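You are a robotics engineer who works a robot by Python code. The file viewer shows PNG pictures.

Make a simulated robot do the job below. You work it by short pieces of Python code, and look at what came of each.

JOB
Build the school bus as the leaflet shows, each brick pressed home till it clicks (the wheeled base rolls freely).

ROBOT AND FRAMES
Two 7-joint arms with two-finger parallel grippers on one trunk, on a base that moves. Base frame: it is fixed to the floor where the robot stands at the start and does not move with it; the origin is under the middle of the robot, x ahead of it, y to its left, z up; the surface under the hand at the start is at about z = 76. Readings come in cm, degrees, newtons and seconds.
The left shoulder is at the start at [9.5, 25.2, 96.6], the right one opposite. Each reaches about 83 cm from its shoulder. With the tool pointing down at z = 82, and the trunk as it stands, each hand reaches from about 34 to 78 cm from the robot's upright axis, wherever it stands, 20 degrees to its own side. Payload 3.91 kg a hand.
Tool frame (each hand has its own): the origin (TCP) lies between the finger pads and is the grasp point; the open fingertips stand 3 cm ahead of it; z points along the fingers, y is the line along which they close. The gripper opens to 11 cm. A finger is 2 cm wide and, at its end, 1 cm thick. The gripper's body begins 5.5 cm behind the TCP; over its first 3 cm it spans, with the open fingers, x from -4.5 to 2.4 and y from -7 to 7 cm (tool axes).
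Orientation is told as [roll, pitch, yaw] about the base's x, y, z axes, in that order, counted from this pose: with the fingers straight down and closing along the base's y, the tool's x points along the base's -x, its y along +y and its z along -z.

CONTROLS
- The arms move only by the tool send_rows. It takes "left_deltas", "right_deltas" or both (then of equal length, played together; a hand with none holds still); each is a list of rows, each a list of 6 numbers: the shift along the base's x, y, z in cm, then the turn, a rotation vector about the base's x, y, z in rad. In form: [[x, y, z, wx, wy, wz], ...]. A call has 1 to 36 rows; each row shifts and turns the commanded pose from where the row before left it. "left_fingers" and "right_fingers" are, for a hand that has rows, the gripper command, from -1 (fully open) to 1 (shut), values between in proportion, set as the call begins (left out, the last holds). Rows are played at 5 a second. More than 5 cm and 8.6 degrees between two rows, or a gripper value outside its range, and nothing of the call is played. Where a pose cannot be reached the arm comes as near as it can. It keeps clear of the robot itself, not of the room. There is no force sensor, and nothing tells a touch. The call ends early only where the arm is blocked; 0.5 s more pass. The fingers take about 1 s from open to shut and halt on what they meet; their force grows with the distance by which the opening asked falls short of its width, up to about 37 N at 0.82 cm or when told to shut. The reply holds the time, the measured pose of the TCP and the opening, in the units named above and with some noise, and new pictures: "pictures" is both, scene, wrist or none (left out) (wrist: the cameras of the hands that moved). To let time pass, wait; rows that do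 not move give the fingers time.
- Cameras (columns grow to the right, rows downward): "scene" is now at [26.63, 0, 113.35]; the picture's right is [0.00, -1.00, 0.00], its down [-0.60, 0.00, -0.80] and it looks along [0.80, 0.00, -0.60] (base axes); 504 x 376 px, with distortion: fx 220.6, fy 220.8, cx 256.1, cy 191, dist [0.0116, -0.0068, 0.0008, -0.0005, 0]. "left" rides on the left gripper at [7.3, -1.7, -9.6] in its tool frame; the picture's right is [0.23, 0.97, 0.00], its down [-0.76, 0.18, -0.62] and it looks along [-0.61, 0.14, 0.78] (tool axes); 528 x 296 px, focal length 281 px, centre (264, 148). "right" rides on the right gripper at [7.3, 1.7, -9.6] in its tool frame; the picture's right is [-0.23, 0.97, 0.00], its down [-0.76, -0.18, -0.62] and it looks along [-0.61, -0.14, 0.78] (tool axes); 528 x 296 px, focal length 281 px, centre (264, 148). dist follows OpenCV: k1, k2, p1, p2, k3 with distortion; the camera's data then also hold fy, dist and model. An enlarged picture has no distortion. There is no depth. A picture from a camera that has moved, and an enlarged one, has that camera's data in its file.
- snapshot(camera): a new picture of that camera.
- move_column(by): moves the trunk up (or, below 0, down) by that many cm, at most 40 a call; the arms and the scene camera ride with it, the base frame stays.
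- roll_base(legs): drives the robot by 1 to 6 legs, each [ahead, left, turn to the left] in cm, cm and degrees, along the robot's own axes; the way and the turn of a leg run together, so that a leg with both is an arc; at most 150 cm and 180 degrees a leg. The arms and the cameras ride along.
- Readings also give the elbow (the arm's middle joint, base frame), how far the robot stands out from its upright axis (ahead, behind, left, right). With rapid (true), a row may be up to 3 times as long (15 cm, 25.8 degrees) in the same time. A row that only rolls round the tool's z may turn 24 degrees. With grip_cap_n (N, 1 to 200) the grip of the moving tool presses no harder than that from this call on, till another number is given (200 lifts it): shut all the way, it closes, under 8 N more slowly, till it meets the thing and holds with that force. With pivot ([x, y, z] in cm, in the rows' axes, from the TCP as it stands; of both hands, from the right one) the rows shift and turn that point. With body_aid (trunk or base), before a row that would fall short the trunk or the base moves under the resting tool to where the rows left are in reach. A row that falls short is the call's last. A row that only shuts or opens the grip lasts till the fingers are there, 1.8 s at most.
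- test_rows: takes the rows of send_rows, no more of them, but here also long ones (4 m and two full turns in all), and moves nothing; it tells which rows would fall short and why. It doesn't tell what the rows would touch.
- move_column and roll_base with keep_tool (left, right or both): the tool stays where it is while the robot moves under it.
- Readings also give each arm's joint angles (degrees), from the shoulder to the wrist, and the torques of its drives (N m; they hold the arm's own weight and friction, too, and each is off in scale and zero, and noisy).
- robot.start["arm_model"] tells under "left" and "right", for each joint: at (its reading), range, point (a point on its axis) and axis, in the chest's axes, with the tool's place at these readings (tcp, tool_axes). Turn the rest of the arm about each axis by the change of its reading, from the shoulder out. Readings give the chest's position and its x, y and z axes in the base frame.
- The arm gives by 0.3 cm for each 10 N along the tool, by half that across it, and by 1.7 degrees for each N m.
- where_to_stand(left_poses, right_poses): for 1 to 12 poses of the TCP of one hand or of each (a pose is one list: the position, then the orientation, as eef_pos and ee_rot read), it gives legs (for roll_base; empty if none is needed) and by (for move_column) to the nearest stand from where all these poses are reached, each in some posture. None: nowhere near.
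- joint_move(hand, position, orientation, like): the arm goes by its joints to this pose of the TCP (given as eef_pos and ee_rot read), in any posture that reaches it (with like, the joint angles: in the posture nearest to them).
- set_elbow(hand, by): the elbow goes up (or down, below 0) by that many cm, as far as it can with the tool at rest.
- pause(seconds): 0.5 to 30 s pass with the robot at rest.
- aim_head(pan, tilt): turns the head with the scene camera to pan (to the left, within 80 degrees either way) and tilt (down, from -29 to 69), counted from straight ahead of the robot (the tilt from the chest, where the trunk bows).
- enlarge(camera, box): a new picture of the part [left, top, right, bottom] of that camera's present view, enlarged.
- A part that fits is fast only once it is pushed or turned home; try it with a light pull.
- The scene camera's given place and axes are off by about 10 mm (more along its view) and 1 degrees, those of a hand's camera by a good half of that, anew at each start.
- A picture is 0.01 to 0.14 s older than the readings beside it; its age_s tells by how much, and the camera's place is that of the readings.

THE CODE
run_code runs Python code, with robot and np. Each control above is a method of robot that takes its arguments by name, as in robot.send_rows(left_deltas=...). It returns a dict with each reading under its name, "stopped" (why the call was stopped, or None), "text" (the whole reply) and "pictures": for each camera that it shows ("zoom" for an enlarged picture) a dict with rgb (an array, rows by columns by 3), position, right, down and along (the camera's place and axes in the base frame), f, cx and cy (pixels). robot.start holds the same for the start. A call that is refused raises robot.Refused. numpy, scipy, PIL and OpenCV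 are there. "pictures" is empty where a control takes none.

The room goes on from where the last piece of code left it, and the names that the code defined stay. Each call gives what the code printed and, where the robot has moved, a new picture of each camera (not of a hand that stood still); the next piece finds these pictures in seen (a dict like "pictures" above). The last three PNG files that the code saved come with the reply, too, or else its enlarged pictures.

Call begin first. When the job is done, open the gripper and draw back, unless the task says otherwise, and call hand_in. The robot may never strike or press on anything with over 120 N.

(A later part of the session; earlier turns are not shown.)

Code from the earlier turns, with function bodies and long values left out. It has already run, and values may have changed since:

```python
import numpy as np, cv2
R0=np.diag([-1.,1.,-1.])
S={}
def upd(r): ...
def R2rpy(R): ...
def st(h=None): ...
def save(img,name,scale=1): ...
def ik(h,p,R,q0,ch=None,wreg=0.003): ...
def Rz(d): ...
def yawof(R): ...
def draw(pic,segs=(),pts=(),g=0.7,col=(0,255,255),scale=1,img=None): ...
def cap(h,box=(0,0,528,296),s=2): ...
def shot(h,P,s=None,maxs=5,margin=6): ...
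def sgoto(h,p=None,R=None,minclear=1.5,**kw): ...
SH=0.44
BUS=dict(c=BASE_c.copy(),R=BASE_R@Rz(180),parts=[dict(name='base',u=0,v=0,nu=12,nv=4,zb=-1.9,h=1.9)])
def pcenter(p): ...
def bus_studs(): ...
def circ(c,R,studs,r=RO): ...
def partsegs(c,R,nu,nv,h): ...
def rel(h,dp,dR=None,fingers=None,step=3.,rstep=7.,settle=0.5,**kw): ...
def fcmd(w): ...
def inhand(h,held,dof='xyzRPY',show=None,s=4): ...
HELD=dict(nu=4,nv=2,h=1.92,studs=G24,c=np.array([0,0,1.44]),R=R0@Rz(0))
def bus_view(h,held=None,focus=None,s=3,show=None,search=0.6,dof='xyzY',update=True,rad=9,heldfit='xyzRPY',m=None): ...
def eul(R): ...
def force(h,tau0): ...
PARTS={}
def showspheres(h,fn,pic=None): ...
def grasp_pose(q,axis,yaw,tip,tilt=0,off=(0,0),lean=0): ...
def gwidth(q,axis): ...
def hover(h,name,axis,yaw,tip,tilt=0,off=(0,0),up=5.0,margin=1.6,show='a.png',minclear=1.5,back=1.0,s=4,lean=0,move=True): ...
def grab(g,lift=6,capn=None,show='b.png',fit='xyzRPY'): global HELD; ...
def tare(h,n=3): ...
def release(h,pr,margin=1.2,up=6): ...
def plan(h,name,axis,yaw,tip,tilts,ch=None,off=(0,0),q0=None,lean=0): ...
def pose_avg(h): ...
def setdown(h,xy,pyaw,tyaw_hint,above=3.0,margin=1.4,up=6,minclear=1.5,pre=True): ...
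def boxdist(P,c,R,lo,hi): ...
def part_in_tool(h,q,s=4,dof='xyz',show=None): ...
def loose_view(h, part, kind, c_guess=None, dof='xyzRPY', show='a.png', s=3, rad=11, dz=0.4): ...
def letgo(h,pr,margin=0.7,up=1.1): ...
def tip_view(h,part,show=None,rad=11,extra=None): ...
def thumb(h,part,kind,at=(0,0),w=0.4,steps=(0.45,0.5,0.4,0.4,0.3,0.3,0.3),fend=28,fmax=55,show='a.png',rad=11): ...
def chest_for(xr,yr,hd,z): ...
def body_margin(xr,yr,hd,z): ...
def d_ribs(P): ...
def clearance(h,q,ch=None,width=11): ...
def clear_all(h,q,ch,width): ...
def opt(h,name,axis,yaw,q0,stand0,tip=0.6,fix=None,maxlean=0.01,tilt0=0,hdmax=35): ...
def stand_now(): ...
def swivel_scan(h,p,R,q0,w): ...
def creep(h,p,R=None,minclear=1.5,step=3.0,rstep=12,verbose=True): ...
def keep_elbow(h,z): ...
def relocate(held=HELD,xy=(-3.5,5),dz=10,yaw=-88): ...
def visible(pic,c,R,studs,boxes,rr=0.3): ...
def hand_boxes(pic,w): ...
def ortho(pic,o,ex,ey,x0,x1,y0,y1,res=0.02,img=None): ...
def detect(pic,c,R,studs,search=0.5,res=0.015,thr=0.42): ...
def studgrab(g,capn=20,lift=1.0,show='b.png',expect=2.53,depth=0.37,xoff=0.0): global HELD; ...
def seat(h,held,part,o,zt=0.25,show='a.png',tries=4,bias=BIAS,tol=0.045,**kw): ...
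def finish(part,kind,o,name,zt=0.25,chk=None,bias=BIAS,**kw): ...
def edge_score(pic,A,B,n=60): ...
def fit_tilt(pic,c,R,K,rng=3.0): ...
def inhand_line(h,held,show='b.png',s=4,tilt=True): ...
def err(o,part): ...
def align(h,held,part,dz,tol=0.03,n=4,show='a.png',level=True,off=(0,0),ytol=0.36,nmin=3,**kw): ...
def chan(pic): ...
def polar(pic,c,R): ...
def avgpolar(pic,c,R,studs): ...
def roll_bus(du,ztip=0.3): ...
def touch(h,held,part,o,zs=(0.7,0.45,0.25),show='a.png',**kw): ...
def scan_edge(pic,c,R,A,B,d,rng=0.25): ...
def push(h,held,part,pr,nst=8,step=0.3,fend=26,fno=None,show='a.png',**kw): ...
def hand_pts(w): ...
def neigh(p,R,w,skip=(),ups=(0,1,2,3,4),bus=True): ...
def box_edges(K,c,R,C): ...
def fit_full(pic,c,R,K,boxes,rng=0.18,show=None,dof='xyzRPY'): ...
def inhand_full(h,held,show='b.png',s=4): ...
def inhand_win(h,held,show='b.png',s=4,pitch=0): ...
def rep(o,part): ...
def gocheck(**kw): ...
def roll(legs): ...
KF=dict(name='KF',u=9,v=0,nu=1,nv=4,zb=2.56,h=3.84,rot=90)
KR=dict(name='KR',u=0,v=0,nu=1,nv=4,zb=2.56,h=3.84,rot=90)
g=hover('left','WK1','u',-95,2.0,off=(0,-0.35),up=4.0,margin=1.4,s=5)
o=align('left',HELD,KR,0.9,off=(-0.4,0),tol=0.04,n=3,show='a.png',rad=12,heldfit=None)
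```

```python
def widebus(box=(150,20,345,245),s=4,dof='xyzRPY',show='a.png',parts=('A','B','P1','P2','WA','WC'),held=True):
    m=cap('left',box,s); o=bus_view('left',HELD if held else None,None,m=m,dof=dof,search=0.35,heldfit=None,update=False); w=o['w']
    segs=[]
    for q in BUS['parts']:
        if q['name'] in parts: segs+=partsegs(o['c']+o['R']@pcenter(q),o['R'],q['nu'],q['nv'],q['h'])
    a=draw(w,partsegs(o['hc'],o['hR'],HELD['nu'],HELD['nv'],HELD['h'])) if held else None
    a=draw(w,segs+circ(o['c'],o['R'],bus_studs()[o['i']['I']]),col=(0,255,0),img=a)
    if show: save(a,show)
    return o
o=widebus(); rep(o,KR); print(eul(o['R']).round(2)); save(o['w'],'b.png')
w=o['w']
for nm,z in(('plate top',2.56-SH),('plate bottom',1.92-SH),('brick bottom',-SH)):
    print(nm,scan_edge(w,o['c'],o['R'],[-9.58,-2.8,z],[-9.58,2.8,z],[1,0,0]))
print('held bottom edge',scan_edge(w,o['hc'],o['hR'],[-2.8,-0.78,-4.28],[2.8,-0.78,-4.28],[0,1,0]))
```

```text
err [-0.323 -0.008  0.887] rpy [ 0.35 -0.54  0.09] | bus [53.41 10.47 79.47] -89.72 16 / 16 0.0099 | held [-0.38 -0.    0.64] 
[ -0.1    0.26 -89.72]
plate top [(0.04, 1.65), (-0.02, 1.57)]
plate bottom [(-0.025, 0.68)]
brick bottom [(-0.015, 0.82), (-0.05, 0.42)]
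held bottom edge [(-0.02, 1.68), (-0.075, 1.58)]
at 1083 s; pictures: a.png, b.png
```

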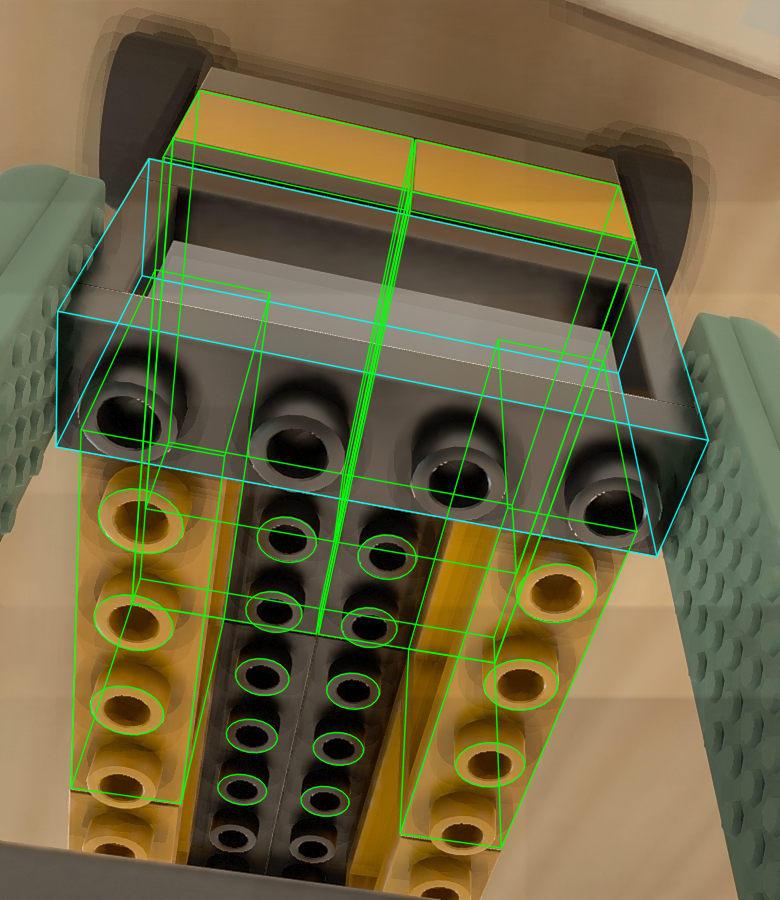

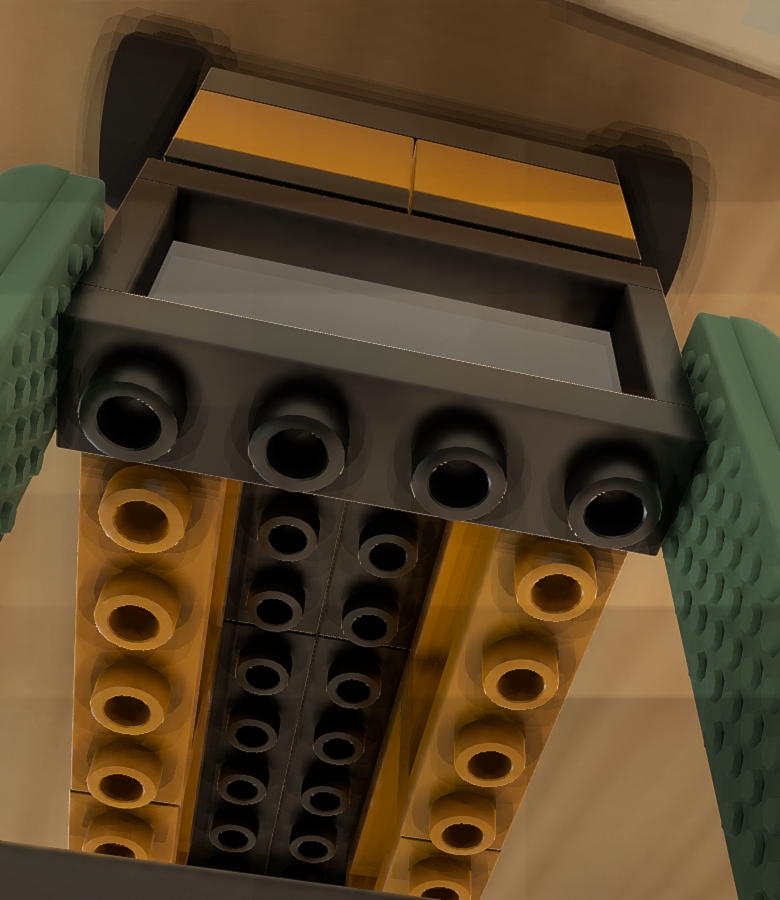

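```python
kw=dict(rad=12,heldfit=None,dof='xyzRPY',update=False,s=4)
o=align('left',HELD,KR,0.7,off=(-0.02,0),tol=0.035,n=5,show=None,level=False,**kw)
e,a=err(o,KR)
if np.abs(e[:2]-[-0.02,0]).max()<0.05:
    pr=touch('left',HELD,KR,o,zs=(0.45,0.25),show='a.png',**kw)
```

```text
err [-0.324 -0.008  0.888] rpy [ 0.36 -0.54  0.1 ] | bus [53.41 10.47 79.47] -89.73 16 / 16 0.01 | held [-0.38 -0.    0.64] 
err [-0.067 -0.093  0.624] rpy [ 0.34 -0.55  0.09] | bus [53.47 10.36 79.53] -89.72 16 / 16 0.0102 | held [-0.38 -0.    0.64] 
err [-0.027  0.009  0.555] rpy [ 0.35 -0.55  0.1 ] | bus [53.5  10.39 79.5 ] -89.66 16 / 16 0.0107 | held [-0.38 -0.    0.64] 
err [-0.029  0.014  0.707] rpy [ 0.36 -0.55  0.09] | bus [53.46 10.38 79.52] -89.75 16 / 16 0.0099 | held [-0.38 -0.    0.64] 
cmd 0.45 F [-0.1 -1.9 -0.3] err [-0.024 -0.096  0.486] rpy [ 0.32 -0.55  0.1 ] | bus [53.5  10.41 79.55] -89.71 16 / 16 0.0104 | held [-0.38 -0.    0.64] 
cmd 0.25 F [ 0.1 -0.2  4.5] err [-0.024 -0.085  0.463] rpy [ 0.36 -0.6   0.12] | bus [53.51 10.39 79.55] -89.67 16 / 16 0.0097 | held [-0.38 -0.    0.64]
at 1090 s; pictures: scene, left, a.png
```

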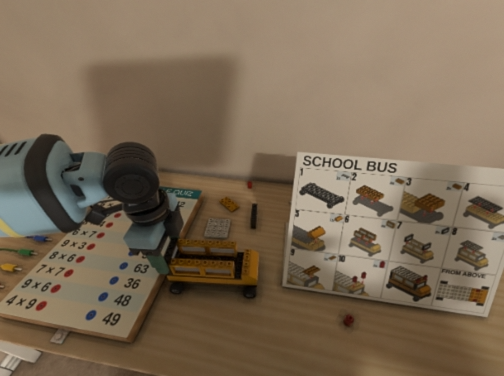

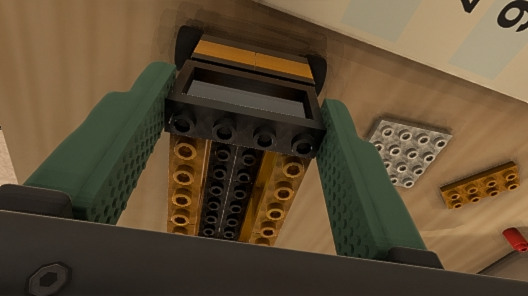

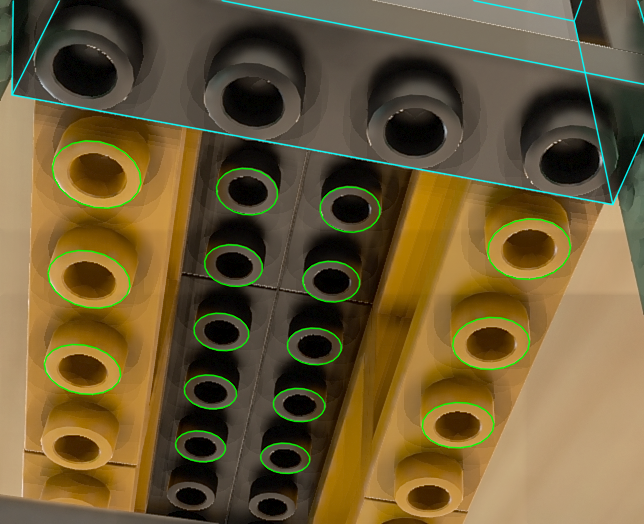

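```python
rel('left',[0,0,0.3]); o=bus_view('left',HELD,pcenter(KR),search=0.35,**kw); rep(o,KR)
pr=seat('left',HELD,KR,o,zt=0.22,show='a.png',bias=np.array([-0.01,0.0]),**kw)
```

```text
err [-0.018 -0.083  0.563] rpy [ 0.34 -0.55  0.09] | bus [53.47 10.4  79.55] -89.73 16 / 16 0.0106 | held [-0.38 -0.    0.64] 
pre err [-0.024  0.012  0.451] rpy [ 0.35 -0.55  0.1 ] | bus [53.4  10.4  79.58] -89.72 16 / 16 0.0097 | held [-0.38 -0.    0.64] 
cmd 0.22 F [-1.   0.2  3.2] err [-0.015  0.022  0.381] rpy [ 0.38 -0.61  0.07] | bus [53.37 10.38 79.54] -89.69 14 / 14 0.0099 | held [-0.38 -0.    0.64]
at 1094 s; pictures: scene, a.png
```

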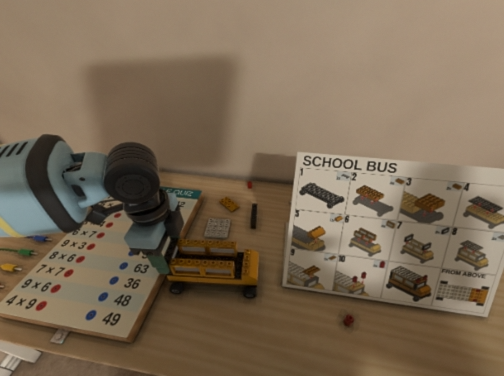

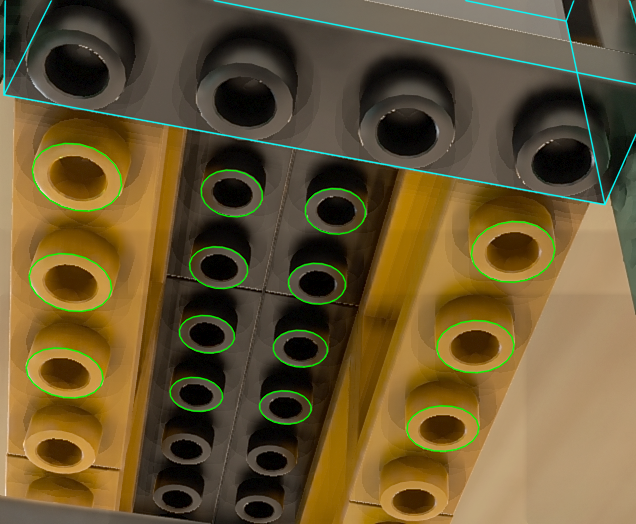

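```python
zc=pr['zc']; tau=pr['tau']
for k in range(5):
    rel('left',[0,0,-0.2]); zc-=0.2
    o=bus_view('left',HELD,pcenter(KR),search=0.35,show='a.png',**kw); F=force('left',tau); print('cmd',round(zc,2),'F',F.round(1),'buspitch',eul(Rz(90)@o['R']).round(2),end=' '); e,a=rep(o,KR)
    if abs(a[1]+0.6)>1.0 or e[2]<0.1 or F[2]>17: break
```

```text
cmd 0.02 F [-0.1 -0.2  6.4] buspitch [-0.05  0.27  0.3 ] err [-0.013  0.023  0.352] rpy [ 0.42 -0.67  0.07] | bus [53.37 10.38 79.54] -89.7 14 / 14 0.0101 | held [-0.38 -0.    0.64] 
cmd -0.18 F [-2.8  0.   8.2] buspitch [-0.05  0.3   0.35] err [-0.017  0.025  0.231] rpy [ 0.28 -0.69  0.06] | bus [53.49 10.35 79.49] -89.65 14 / 14 0.0111 | held [-0.38 -0.    0.64] 
cmd -0.38 F [-0.8 -0.8  9. ] buspitch [-0.04  0.24  0.28] err [-0.012  0.024  0.058] rpy [ 0.39 -0.71  0.05] | bus [53.46 10.44 79.53] -89.72 14 / 14 0.0098 | held [-0.38 -0.    0.64]
at 1097 s; pictures: scene, left, a.png
```

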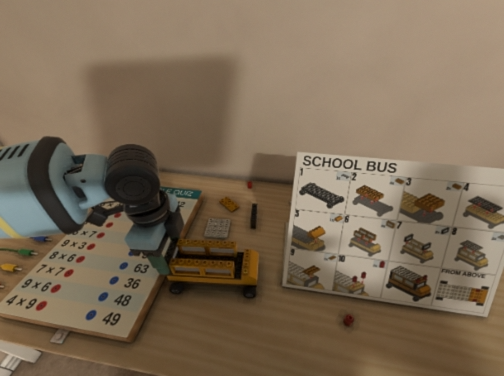

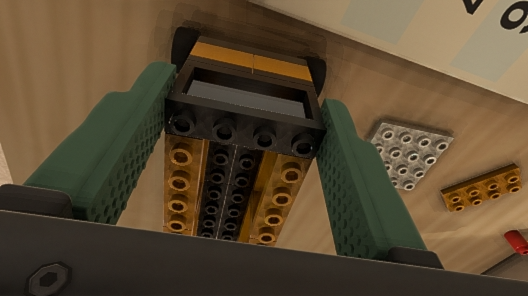

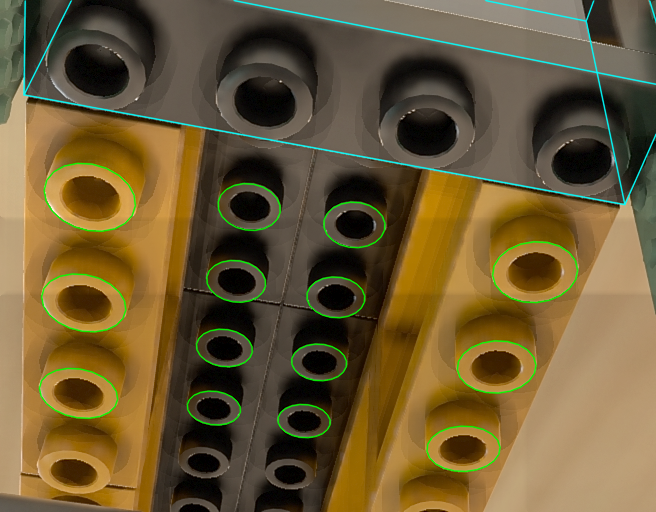

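```python
for k in range(2):
    rel('left',[0,0,-0.17]); zc-=0.17
    o=bus_view('left',HELD,pcenter(KR),search=0.35,show='a.png',**kw); F=force('left',tau); print('cmd',round(zc,2),'F',F.round(1),'buspitch',eul(Rz(90)@o['R']).round(2),end=' '); e,a=rep(o,KR)
    if abs(a[1]+0.6)>1.0 or F[2]>15: break
```

```text
cmd -0.55 F [-2.8  0.2 11.6] buspitch [0.   0.22 0.31] err [-0.015  0.025  0.047] rpy [ 0.2  -0.71  0.05] | bus [53.4  10.33 79.56] -89.69 14 / 14 0.0102 | held [-0.38 -0.    0.64] 
cmd -0.72 F [-3.4 -0.3 16.5] buspitch [0.   0.32 0.23] err [-0.013  0.025  0.046] rpy [ 0.2  -0.72  0.05] | bus [53.39 10.33 79.54] -89.77 14 / 14 0.01 | held [-0.38 -0.    0.64]
at 1100 s; pictures: scene, a.png
```

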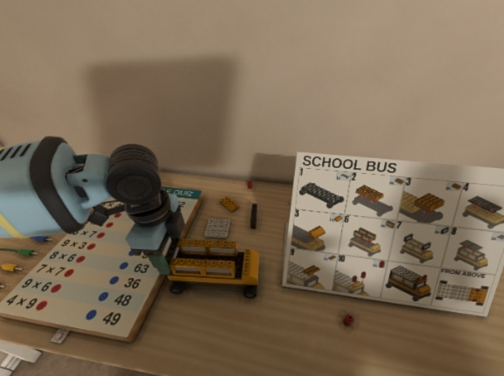

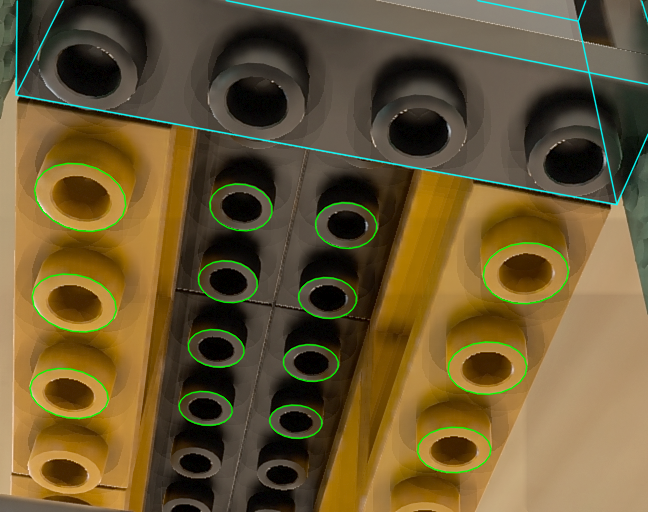

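```python
pr=dict(zc=zc,e=e,tau=tau)
release('left',pr,margin=1.4,up=5)
BUS['parts'].append(KR); PARTS['WK1']['placed']=True
res=gocheck(show='a.png',names=['KR','WA','WB','WC','WD','SL','P1','P2','P3','P4'])
```

```text
F [1.5 0.1 1.6]
bus [53.38 10.63 79.49] [-5.000e-02  2.600e-01 -8.991e+01] 37 / 38 0.0137
   P1 [ 0.009  0.003 -0.021] -0.05 3 0.0025
   P2 [ 0.015  0.006 -0.03 ] -0.14 3 0.0017
   P3 [ 0.018 -0.001 -0.018] 0.04 5 0.0026
   P4 [ 0.01   0.007 -0.019] -0.02 5 0.0021
   WA [-0.011 -0.028  0.017] 0.11 4 0.002
   WB [ 0.005  0.004 -0.007] -0.09 4 0.0022
   WC [ 0.013  0.006 -0.011] -0.02 4 0.0014
   WD [ 0.003 -0.011 -0.001] 0.02 4 0.0015
   KR [-0.027 -0.003  0.086] -0.08 4 0.0018
at 1104 s; pictures: scene, left, a.png
```

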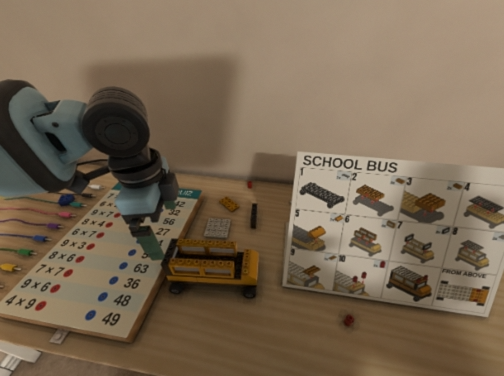

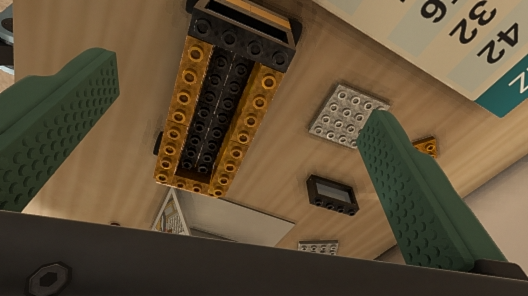

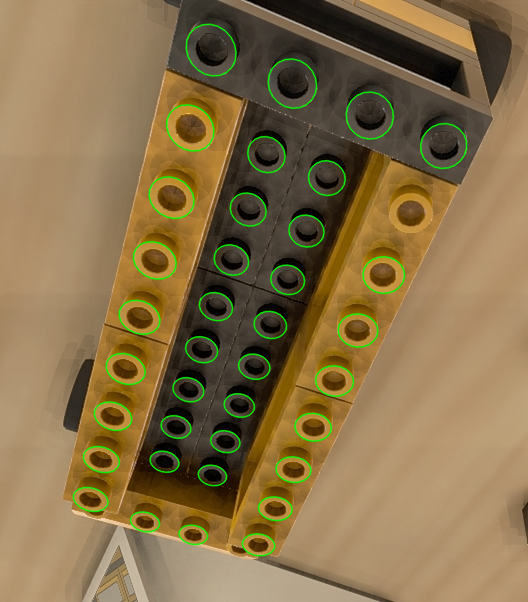

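```python
sgoto('left',[45,17,94],[0,0,-10]); sgoto('left',[45,17,85.5],[0,0,-8]); upd(robot.pause(seconds=0.5))
def sideview(uc,zr=(-0.6,6.4),du=3.5,s=6,show='a.png',raw='b.png',sgn=-1):
    P=BUS['c']+np.array([[uc+a,sgn*b,z] for a in(-du,du) for b in(3.2,1.0) for z in zr])@BUS['R'].T
    m=shot('left',P,s=s,margin=6); o=bus_view('left',None,None,m=m,dof='xyz',search=0.45,update=False); w=o['w']
    print(o['c'].round(2),o['i']['n'],o['i']['rms'])
    if raw: save(w,raw)
    return o
o=sideview(-7.5)
w=o['w']
for nm,u0,u1,z in(('KR top',-9.4,-8.2,6.4-SH),('WC top',-7.8,-6.0,6.4-SH),('KR bot',-9.4,-8.2,2.56-SH),('WC bot',-7.8,-6.0,2.56-SH)):
    print(nm,scan_edge(w,o['c'],o['R'],[u0,-3.18,z],[u1,-3.18,z],[0,0,1],0.3))
```

```text
[53.38 10.63 79.49] 0 9
KR top [(0.255, 0.18)]
WC top [(0.265, 0.17)]
KR bot [(0.265, 0.28)]
WC bot [(0.275, 0.54)]
at 1108 s; pictures: scene, left, b.png
```

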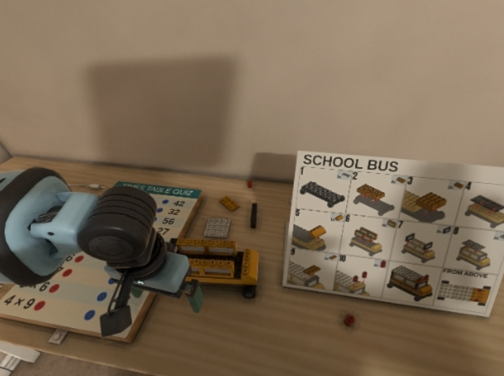

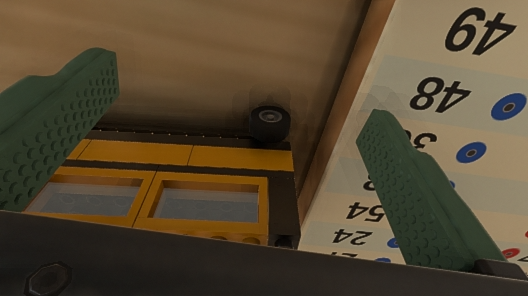

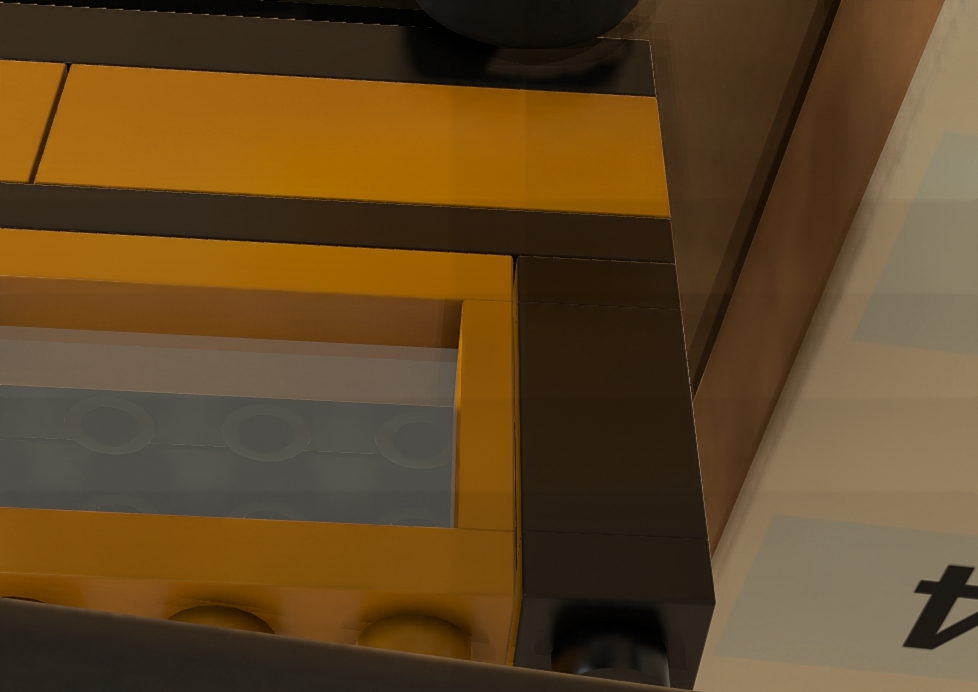

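```python
sgoto('left',[45,17,96],[0,0,-8]); sgoto('left',[52,17,97],[0,0,-80])
roll([[13.5,0,0]]); st(); print(stand_now())
plan('left','WK2','u',-90,2.0,[0])
for off in((0,-0.35),):
    p_,R_=grasp_pose(PARTS['WK2'],'u',-90,2.0,off=off); print(p_,neigh(p_,R_,8.0,skip=('WK2',)))
for part in(KF,):
    for dz in(0,6):
        pp=BUS['c']+BUS['R']@(pcenter(part)+[0,0,dz+0.7]); q_,e_,m_=ik('left',pp,Rz(-90)@R0,np.array(S['left_joint angles']),None); print(part['name'],pp.round(1),q_.round(),round(e_,2),clearance('left',q_,width=8))
```

```text
[18.28, -2.12, 0.2] None []
left [65.56, 17.1, 96.65] [0.1, -0.2, -80.0] w 10.96 q [122.7, 44.0, -84.3, 111.8, 95.0, -96.3, -12.0] elb [51.08, 44.4, 112.3]
right [35.05, -45.92, 108.09] [0.2, -0.1, 150.1] w 10.97 q [96.6, 137.4, -38.6, 141.7, -51.9, 97.1, 44.3] elb [5.1, -51.05, 121.54]
t 1113.9 stopped None
[18.28, -2.12, 0.2, 111.37]
WK2 u 0 [71.4  3.1 80.9] [  0.   0. -91.] [110.  17. -95.  85.  82. -81. -22.] e 0.0 [(4.84, 'wrist'), (10.69, 'body')]
[71.39586371  2.71320522 80.92      ] {}
KF [53.4  5.  86.6] [ 120.   26. -100.  128.   84.  -82.   12.] 0.0 ((6.18, 'body'), (28.25, 'fore'))
KF [53.4  5.  92.6] [127.  27. -95. 128.  94. -85.  11.] 0.0 ((7.78, 'body'), (28.6, 'fore'))
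at 1114 s; pictures: scene, right, left
```

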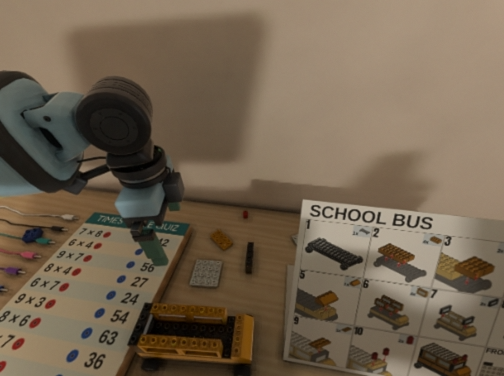

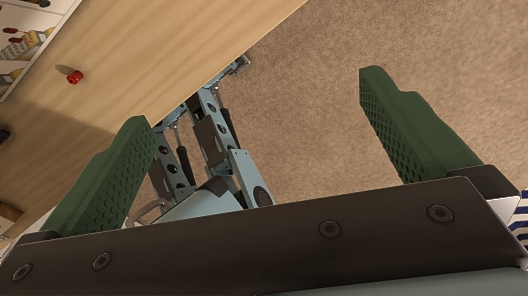

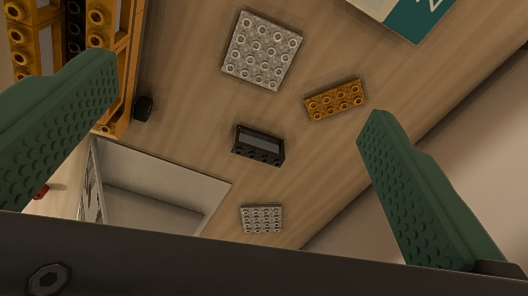

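```python
sgoto('left',[71,6,92],[0,0,-90],fingers=fcmd(7.8))
g=hover('left','WK2','u',-90,2.0,off=(0,-0.35),up=4.0,margin=1.4,s=5)
print(g['p'].round(2),R2rpy(g['R']).round(1),neigh(g['p'],g['R'],7.8,skip=('WK2',)))
```

```text
WK2 at [71.47  3.07 80.3 ] -0.26 4 / 4 0.0049 moved [0.07 0.01 0.1 ]
path [(4.54, 'wrist'), (10.58, 'body')]
[71.46  2.72 81.02] [  0.    0.  -90.3] {}
at 1117 s; pictures: scene, left, a.png
```

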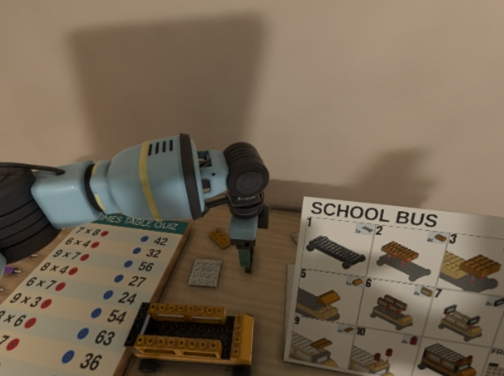

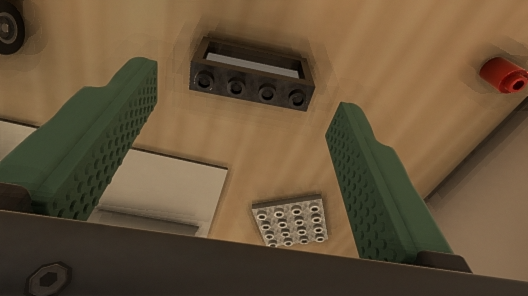

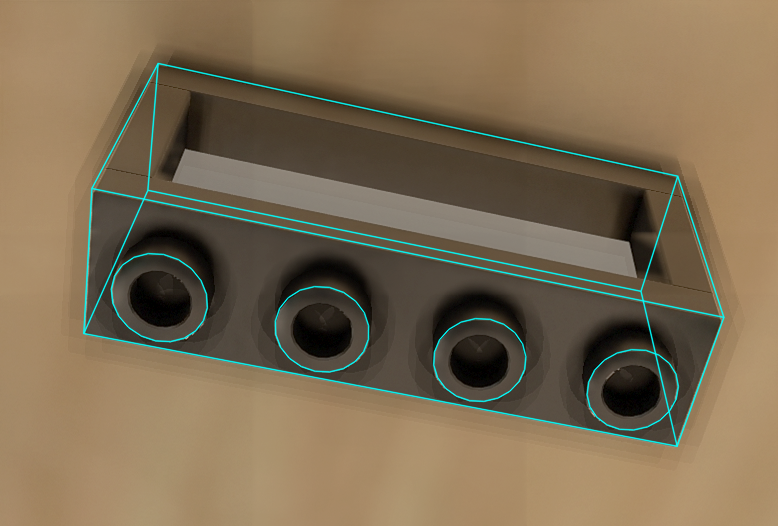

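```python
grab(g,lift=5,capn=200,show=None,fit=None)
print(HELD['c'].round(3))
inhand_full('left',HELD,show=None,s=5); inhand_full('left',HELD,show='b.png',s=5)
print(HELD['c'].round(3),eul(R0@HELD['R']).round(2))
```

```text
grip 6.26 expected 6.36
[ 0.35 -0.    0.72]
inhand full [0.233 0.011 0.947] shift [-0.12  0.01  0.23] [-0.28 -0.17 -0.33] {'n': 4, 'ne': 29, 'no': 29, 'rs': 0.0131}
inhand full [0.233 0.01  0.947] shift [-0. -0.  0.] [ 0.01 -0.01  0.01] {'n': 4, 'ne': 29, 'no': 29, 'rs': 0.0132}
[0.233 0.01  0.947] [-0.27 -0.18 89.68]
at 1122 s; pictures: scene, left, b.png
```

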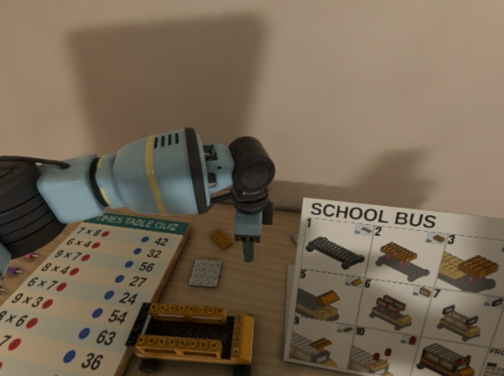

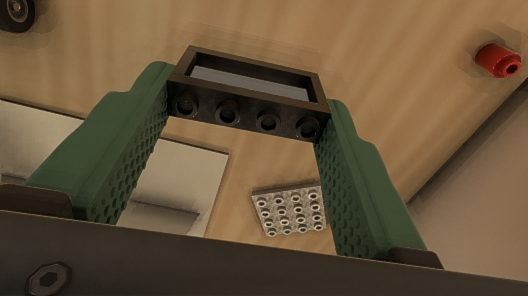

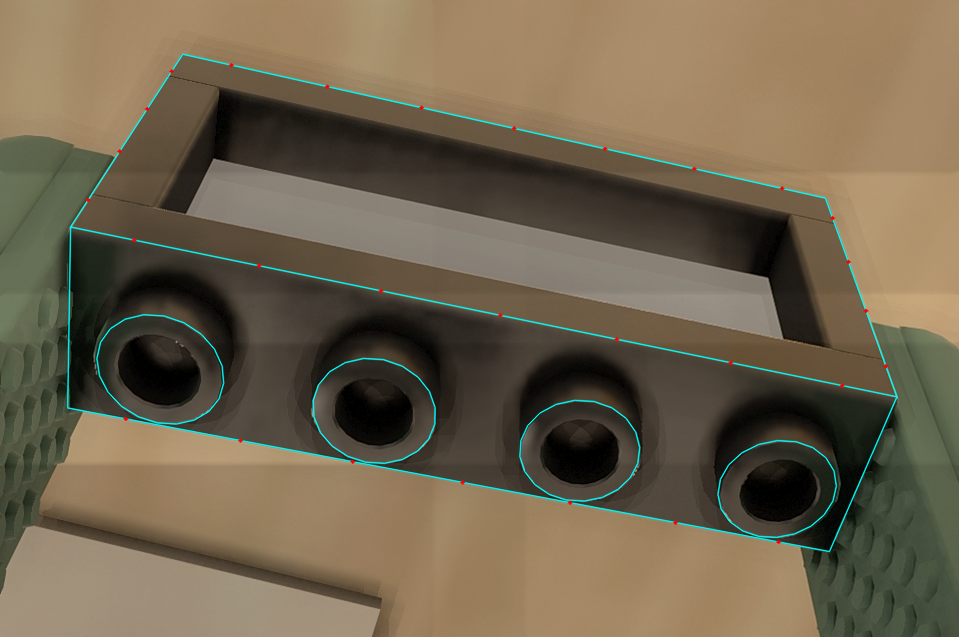

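```python
sgoto('left',[71,5,94],[0,0,-90])
sgoto('left',[53.4,4.5,94],[0,0,-90]); upd(robot.pause(seconds=0.5))
o=bus_view('left',HELD,pcenter(KF),show=None,search=0.7,rad=12,heldfit=None); rep(o,KF)
o=align('left',HELD,KF,4.8,off=(0.4,0),tol=0.08,n=2,show=None,rad=12,heldfit=None)
o=align('left',HELD,KF,2.1,off=(0.3,0),tol=0.05,n=3,show=None,rad=12,heldfit=None)
o=widebus(box=(150,0,345,230),parts=('WB','WD','SL')); rep(o,KF); print(eul(Rz(90)@o['R']).round(2))
```

```text
err [ 0.076 -0.14   7.159] rpy [ 0.11 -0.24 -0.9 ] | bus [53.62 10.52 79.56] -89.48 5 / 6 0.0157 | held [0.23 0.01 0.95] 
err [ 0.081 -0.135  7.129] rpy [ 0.11 -0.24 -0.78] | bus [53.62 10.53 79.59] -89.6 6 / 6 0.0235 | held [0.23 0.01 0.95] 
err [ 0.431 -0.092  4.807] rpy [ 0.2  -0.22  0.44] | bus [53.78 10.48 79.54] -90.05 6 / 7 0.0167 | held [0.23 0.01 0.95] 
err [ 0.434 -0.089  4.783] rpy [ 0.2  -0.22  0.4 ] | bus [53.77 10.48 79.57] -90.01 7 / 7 0.0222 | held [0.23 0.01 0.95] 
err [0.364 0.048 2.167] rpy [ 0.16 -0.25 -0.08] | bus [53.66 10.55 79.67] -89.96 5 / 5 0.0137 | held [0.23 0.01 0.95] 
err [ 0.267 -0.059  2.064] rpy [ 0.18 -0.25 -0.07] | bus [53.69 10.48 79.62] -89.95 5 / 5 0.015 | held [0.23 0.01 0.95] 
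err [ 0.27  -0.061  2.081] rpy [ 0.1  -0.45 -0.07] | bus [53.7  10.5  79.63] -89.95 5 / 5 0.0064 | held [0.23 0.01 0.95] 
[0.08 0.21 0.05]
at 1130 s; pictures: scene, left, a.png
```

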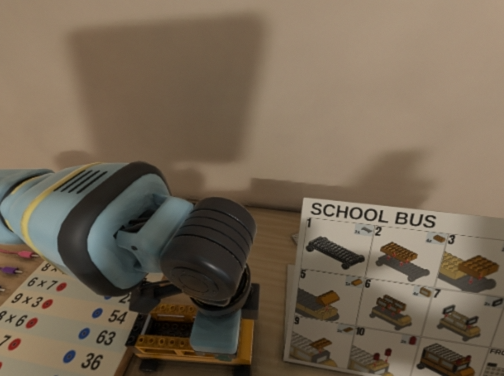

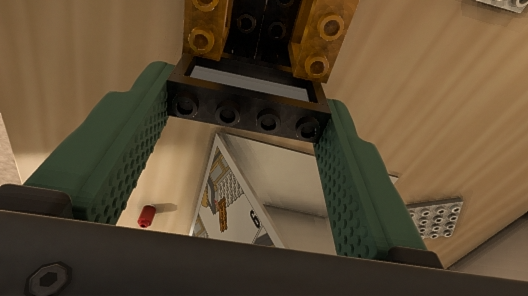

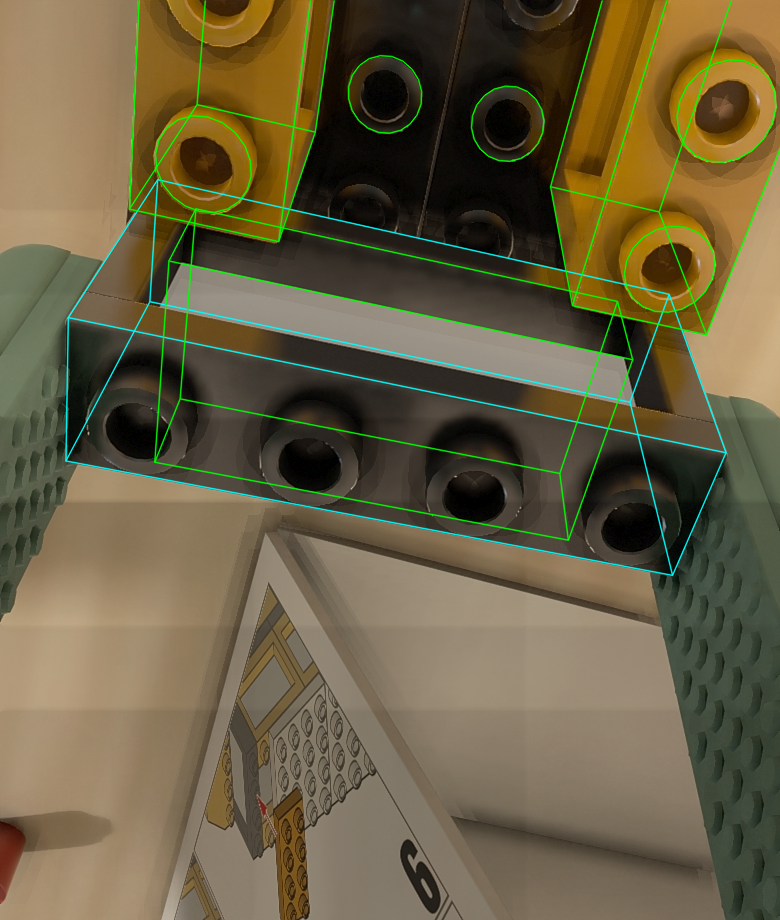

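```python
kw=dict(rad=12,heldfit=None,dof='xyzRPY',update=False,s=4)
BUS['c'],BUS['R']=o['c'],Rz(yawof(o['R']))
tau=tare('left',2)
o=align('left',HELD,KF,1.8,off=(0.06,0),tol=0.04,n=4,show=None,level=False,**kw)
print(force('left',tau).round(1))
o=align('left',HELD,KF,1.55,off=(-0.005,0),tol=0.03,n=4,show='a.png',level=False,**kw)
print(force('left',tau).round(1))
```

```text
err [ 0.274 -0.06   2.087] rpy [ 0.1  -0.44 -0.08] | bus [53.69 10.49 79.62] -89.95 5 / 5 0.0069 | held [0.23 0.01 0.95] 
err [ 0.072 -0.077  1.782] rpy [ 0.13 -0.43 -0.08] | bus [53.67 10.5  79.7 ] -89.96 5 / 5 0.0068 | held [0.23 0.01 0.95] 
err [0.067 0.023 1.783] rpy [ 0.14 -0.45 -0.07] | bus [53.64 10.55 79.64] -89.98 5 / 5 0.0075 | held [0.23 0.01 0.95] 
[ 1.1 -0.5 -0.1]
err [0.067 0.023 1.783] rpy [ 0.14 -0.45 -0.07] | bus [53.64 10.55 79.64] -89.97 5 / 5 0.0075 | held [0.23 0.01 0.95] 
err [0.062 0.013 1.578] rpy [ 0.13 -0.44 -0.11] | bus [53.58 10.59 79.7 ] -89.94 5 / 5 0.0078 | held [0.23 0.01 0.95] 
err [0.07  0.015 1.583] rpy [ 0.16 -0.45 -0.09] | bus [53.58 10.59 79.7 ] -89.96 5 / 5 0.0069 | held [0.23 0.01 0.95] 
err [0.063 0.005 1.475] rpy [ 0.14 -0.43 -0.07] | bus [53.66 10.74 79.56] -89.92 5 / 5 0.007 | held [0.23 0.01 0.95] 
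[ 1.2 -0.2 -0.9]
at 1136 s; pictures: scene, left, a.png
```

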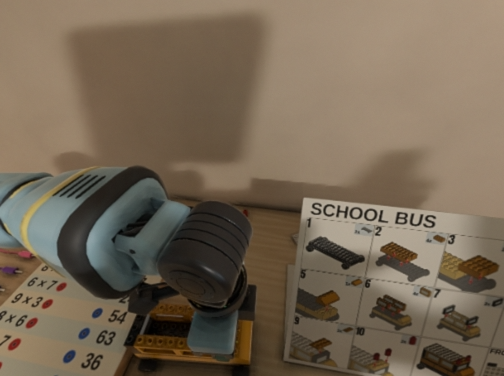

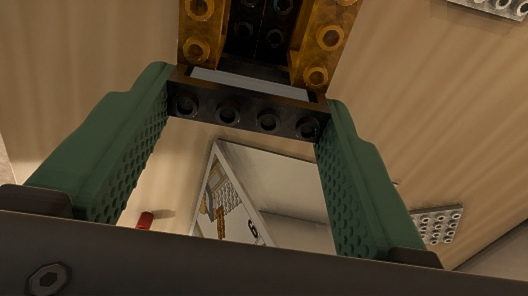

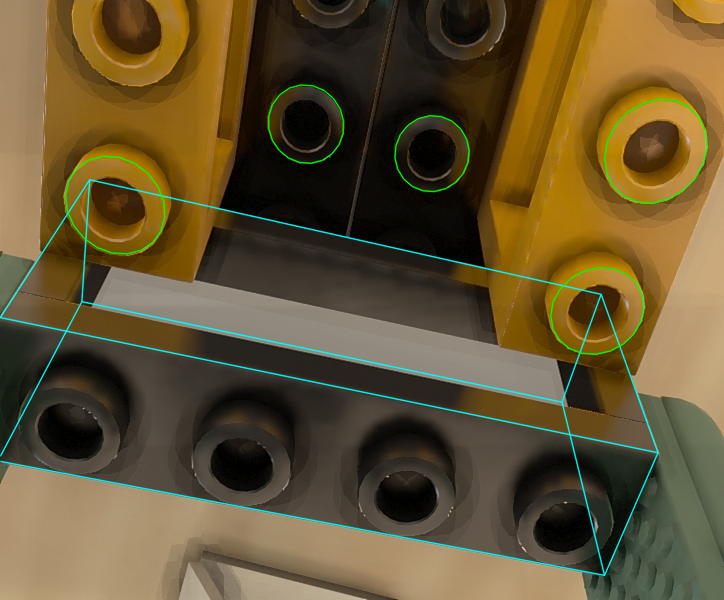

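```python
c_,R_,i_=inhand('left',HELD,dof='xyz',s=5)
HELD['c']=HELD['c']+[0.08,0,-0.11]; print(HELD['c'])
BUS['c']=o['c'].copy()
zc=1.475+0.11
for z in(1.25,0.95,0.65):
    rel('left',[0,0,z-zc],step=0.3); zc=z
    o=bus_view('left',HELD,pcenter(KF),show='a.png',search=0.35,**kw); F=force('left',tau); print('cmd',round(zc,2),'F',F.round(1),end=' '); e,a=rep(o,KF)
    if e[2]-zc>0.17 or F[2]>5: break
```

```text
inhand [0.29  0.007 0.872] [-0.27 -0.18 89.68] 4 / 4 0.0047
[0.31254038 0.01038058 0.83714108]
cmd 1.25 F [ 0.4 -0.2 -0.1] err [0.041 0.005 1.308] rpy [ 0.15 -0.45 -0.1 ] | bus [53.73 10.71 79.64] -90.0 5 / 5 0.0068 | held [0.31 0.01 0.84] 
cmd 0.95 F [ 0.4 -0.6 -0.3] err [-0.013 -0.002  0.932] rpy [ 0.11 -0.52 -0.21] | bus [53.75 10.7  79.65] -89.8 7 / 7 0.0087 | held [0.31 0.01 0.84] 
cmd 0.65 F [ 1.1  0.1 -1.9] err [-0.004 -0.004  0.633] rpy [ 0.1  -0.54 -0.22] | bus [53.62 10.54 79.72] -89.81 7 / 7 0.0069 | held [0.31 0.01 0.84]
at 1139 s; pictures: scene, left, a.png
```

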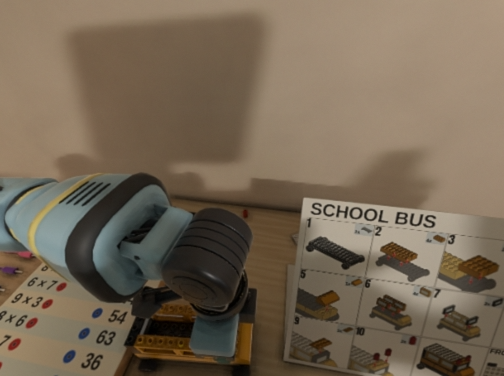

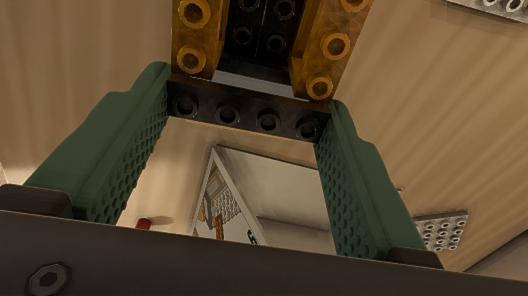

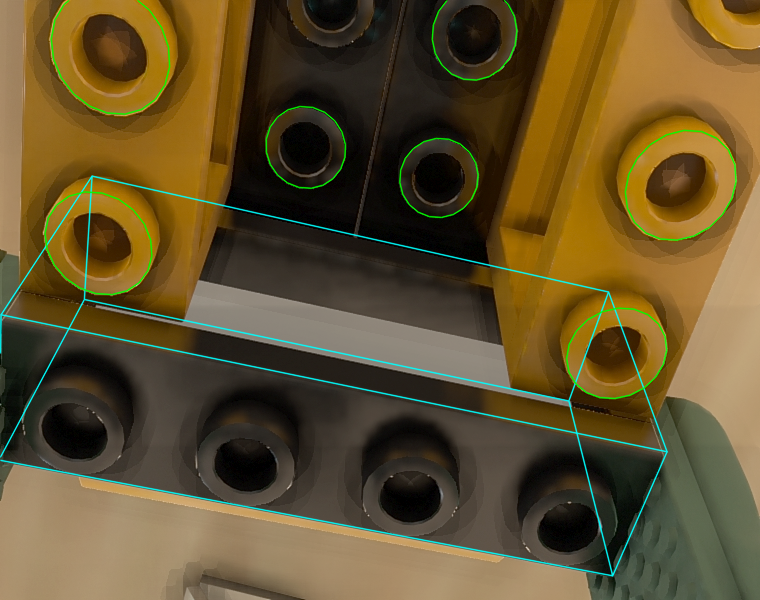

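```python
c0=HELD['c'].copy(); prev=9
for z in(0.4,0.2,0.0,-0.2,-0.4,-0.6,-0.8):
    rel('left',[0,0,z-zc],step=0.3); zc=z
    o=bus_view('left',HELD,pcenter(KF),show='a.png',search=0.35,**kw); F=force('left',tau); print('cmd',round(zc,2),'F',F.round(1),end=' '); e,a=rep(o,KF)
    if (F[2]>4 and e[2]>0.43) or F[2]>17: break
```

```text
cmd 0.4 F [ 2.2 -0.3 -1.8] err [-0.007 -0.005  0.43 ] rpy [ 0.09 -0.52 -0.21] | bus [53.7  10.72 79.77] -89.84 7 / 7 0.0057 | held [0.31 0.01 0.84] 
cmd 0.2 F [1.1 0.4 3.5] err [-0.008 -0.     0.361] rpy [ 0.13 -0.54 -0.08] | bus [53.69 10.77 79.67] -89.81 7 / 7 0.0055 | held [0.31 0.01 0.84] 
cmd 0.0 F [3.6 0.4 6.7] err [-0.008 -0.001  0.319] rpy [ 0.41 -0.62  0.02] | bus [53.74 10.76 79.69] -89.86 7 / 7 0.0052 | held [0.31 0.01 0.84] 
cmd -0.2 F [ 2.9 -0.7  8.4] err [-0.009 -0.001  0.197] rpy [ 0.53 -0.64  0.02] | bus [53.64 10.62 79.7 ] -89.84 7 / 7 0.0044 | held [0.31 0.01 0.84] 
cmd -0.4 F [ 1.2 -0.4 11.1] err [-0.008  0.     0.053] rpy [ 0.3  -0.65 -0.  ] | bus [53.67 10.78 79.65] -89.9 7 / 7 0.0044 | held [0.31 0.01 0.84] 
cmd -0.6 F [ 1.3 -0.1 15.8] err [-0.009  0.001  0.036] rpy [ 0.11 -0.6  -0.01] | bus [53.71 10.57 79.64] -89.85 7 / 7 0.0049 | held [0.31 0.01 0.84] 
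cmd -0.8 F [ 0.5  0.5 18.2] err [-0.009  0.001  0.034] rpy [ 0.11 -0.6  -0.01] | bus [53.71 10.57 79.64] -89.84 7 / 7 0.0046 | held [0.31 0.01 0.84]
at 1146 s; pictures: scene, left, a.png
```

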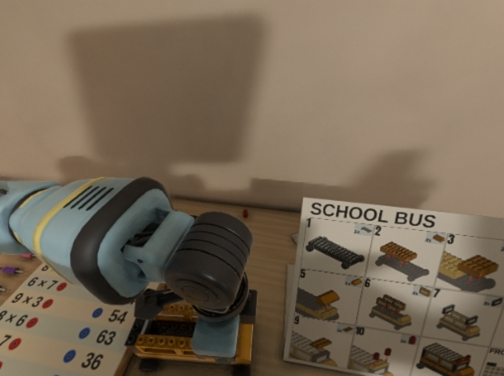

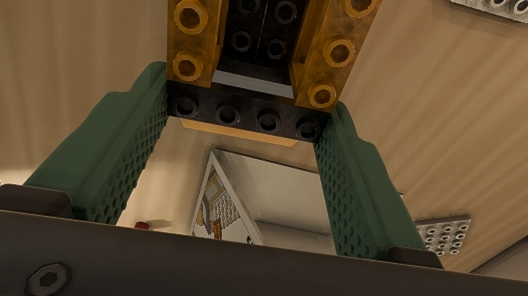

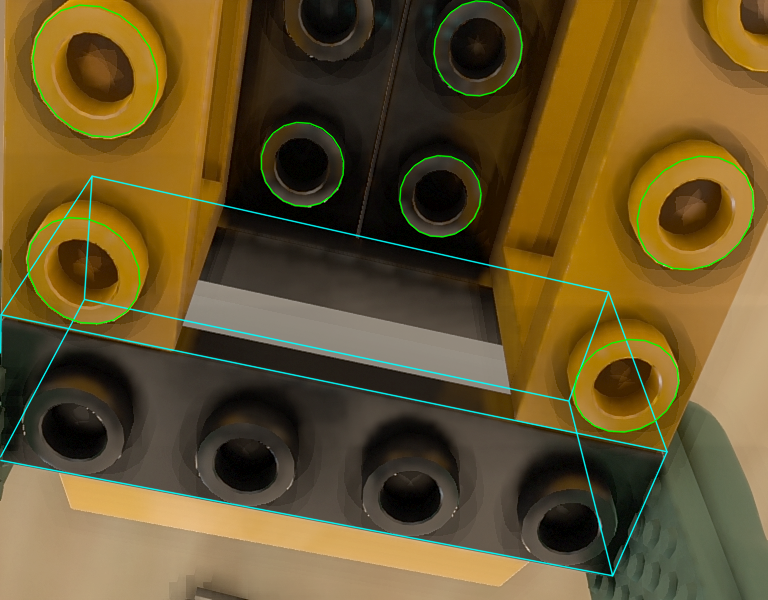

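```python
release('left',dict(zc=zc,e=e,tau=tau),margin=1.4,up=5)
BUS['parts'].append(KF); PARTS['WK2']['placed']=True
res=gocheck(show='a.png',names=['KR','KF','WA','WB','WC','WD'])
st('left')
```

```text
F [ 1.3 -0.5  1.7]
bus [53.45 10.79 79.61] [-7.000e-02  2.800e-01 -8.993e+01] 34 / 38 0.015
   WA [-0.01  -0.029  0.007] 0.2 4 0.002
   WB [-0.017  0.001  0.012] -0.06 4 0.0013
   WC [ 0.009  0.004 -0.004] -0.05 4 0.0016
   WD [ 0.007 -0.013 -0.001] 0.1 4 0.0017
   KR [-0.008  0.002  0.04 ] -0.13 4 0.0082
   KF [-0.04  -0.007  0.04 ] 0.04 4 0.0043
left [54.36, 19.3, 94.47] [0.2, -0.2, -80.1] w 10.97 q [122.3, 55.7, -82.7, 136.9, 97.1, -95.1, 1.3] elb [47.16, 49.21, 110.11]
t 1151.6 stopped None
at 1152 s; pictures: scene, left, a.png
```

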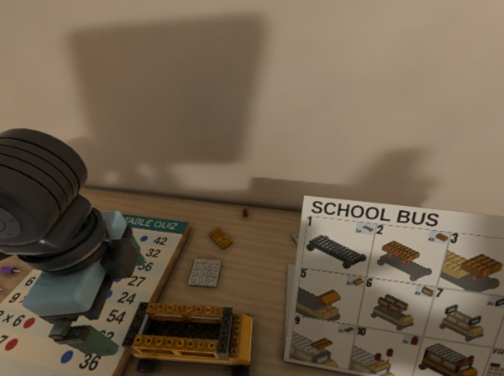

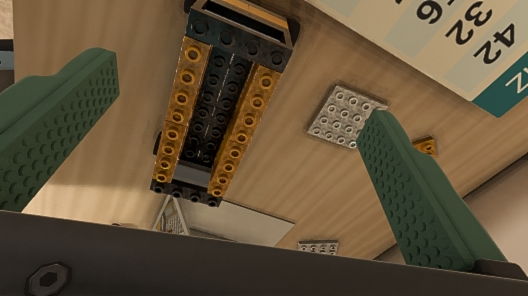

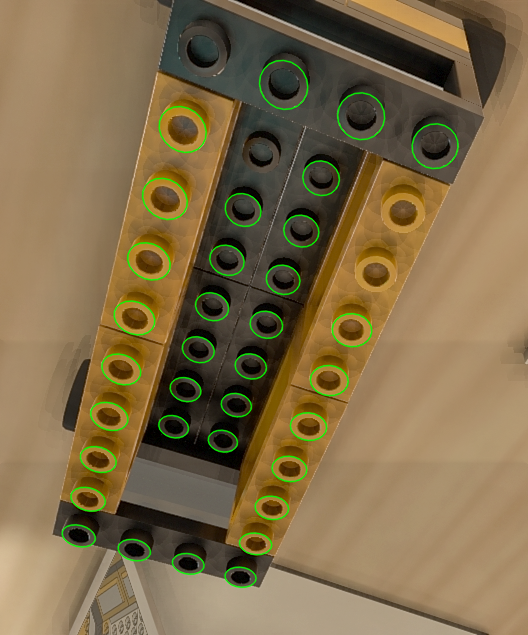

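```python
WR=dict(name='WR',u=0,v=0,nu=4,nv=4,zb=6.40,h=0.64)
WF=dict(name='WF',u=4,v=0,nu=4,nv=4,zb=6.40,h=0.64)
print(PARTS['W2']['c'],yawof(PARTS['W2']['R']))
sgoto('left',[67.5,14,94],[0,0,-90],fingers=fcmd(7.8))
sy=np.sign(PARTS['W2']['R'][1,1])
g=hover('left','W2','u',-90,0.12,off=(0,0.3*sy),up=4.0,margin=1.3,s=4)
print(g['p'].round(2),R2rpy(g['R']).round(1),neigh(g['p'],g['R'],7.8,skip=('W2',)))
```

```text
[67.5 13.  77. ] 3.9991744948231104e-15
W2 at [67.53 13.25 77.09] -0.34 16 / 16 0.0021 moved [0.03 0.25 0.09]
path [(14.0, 'wrist'), (15.41, 'body')]
[67.54 13.55 79.13] [  0.    0.  -90.3] {'YP': 2.76}
at 1155 s; pictures: scene, left, a.png
```

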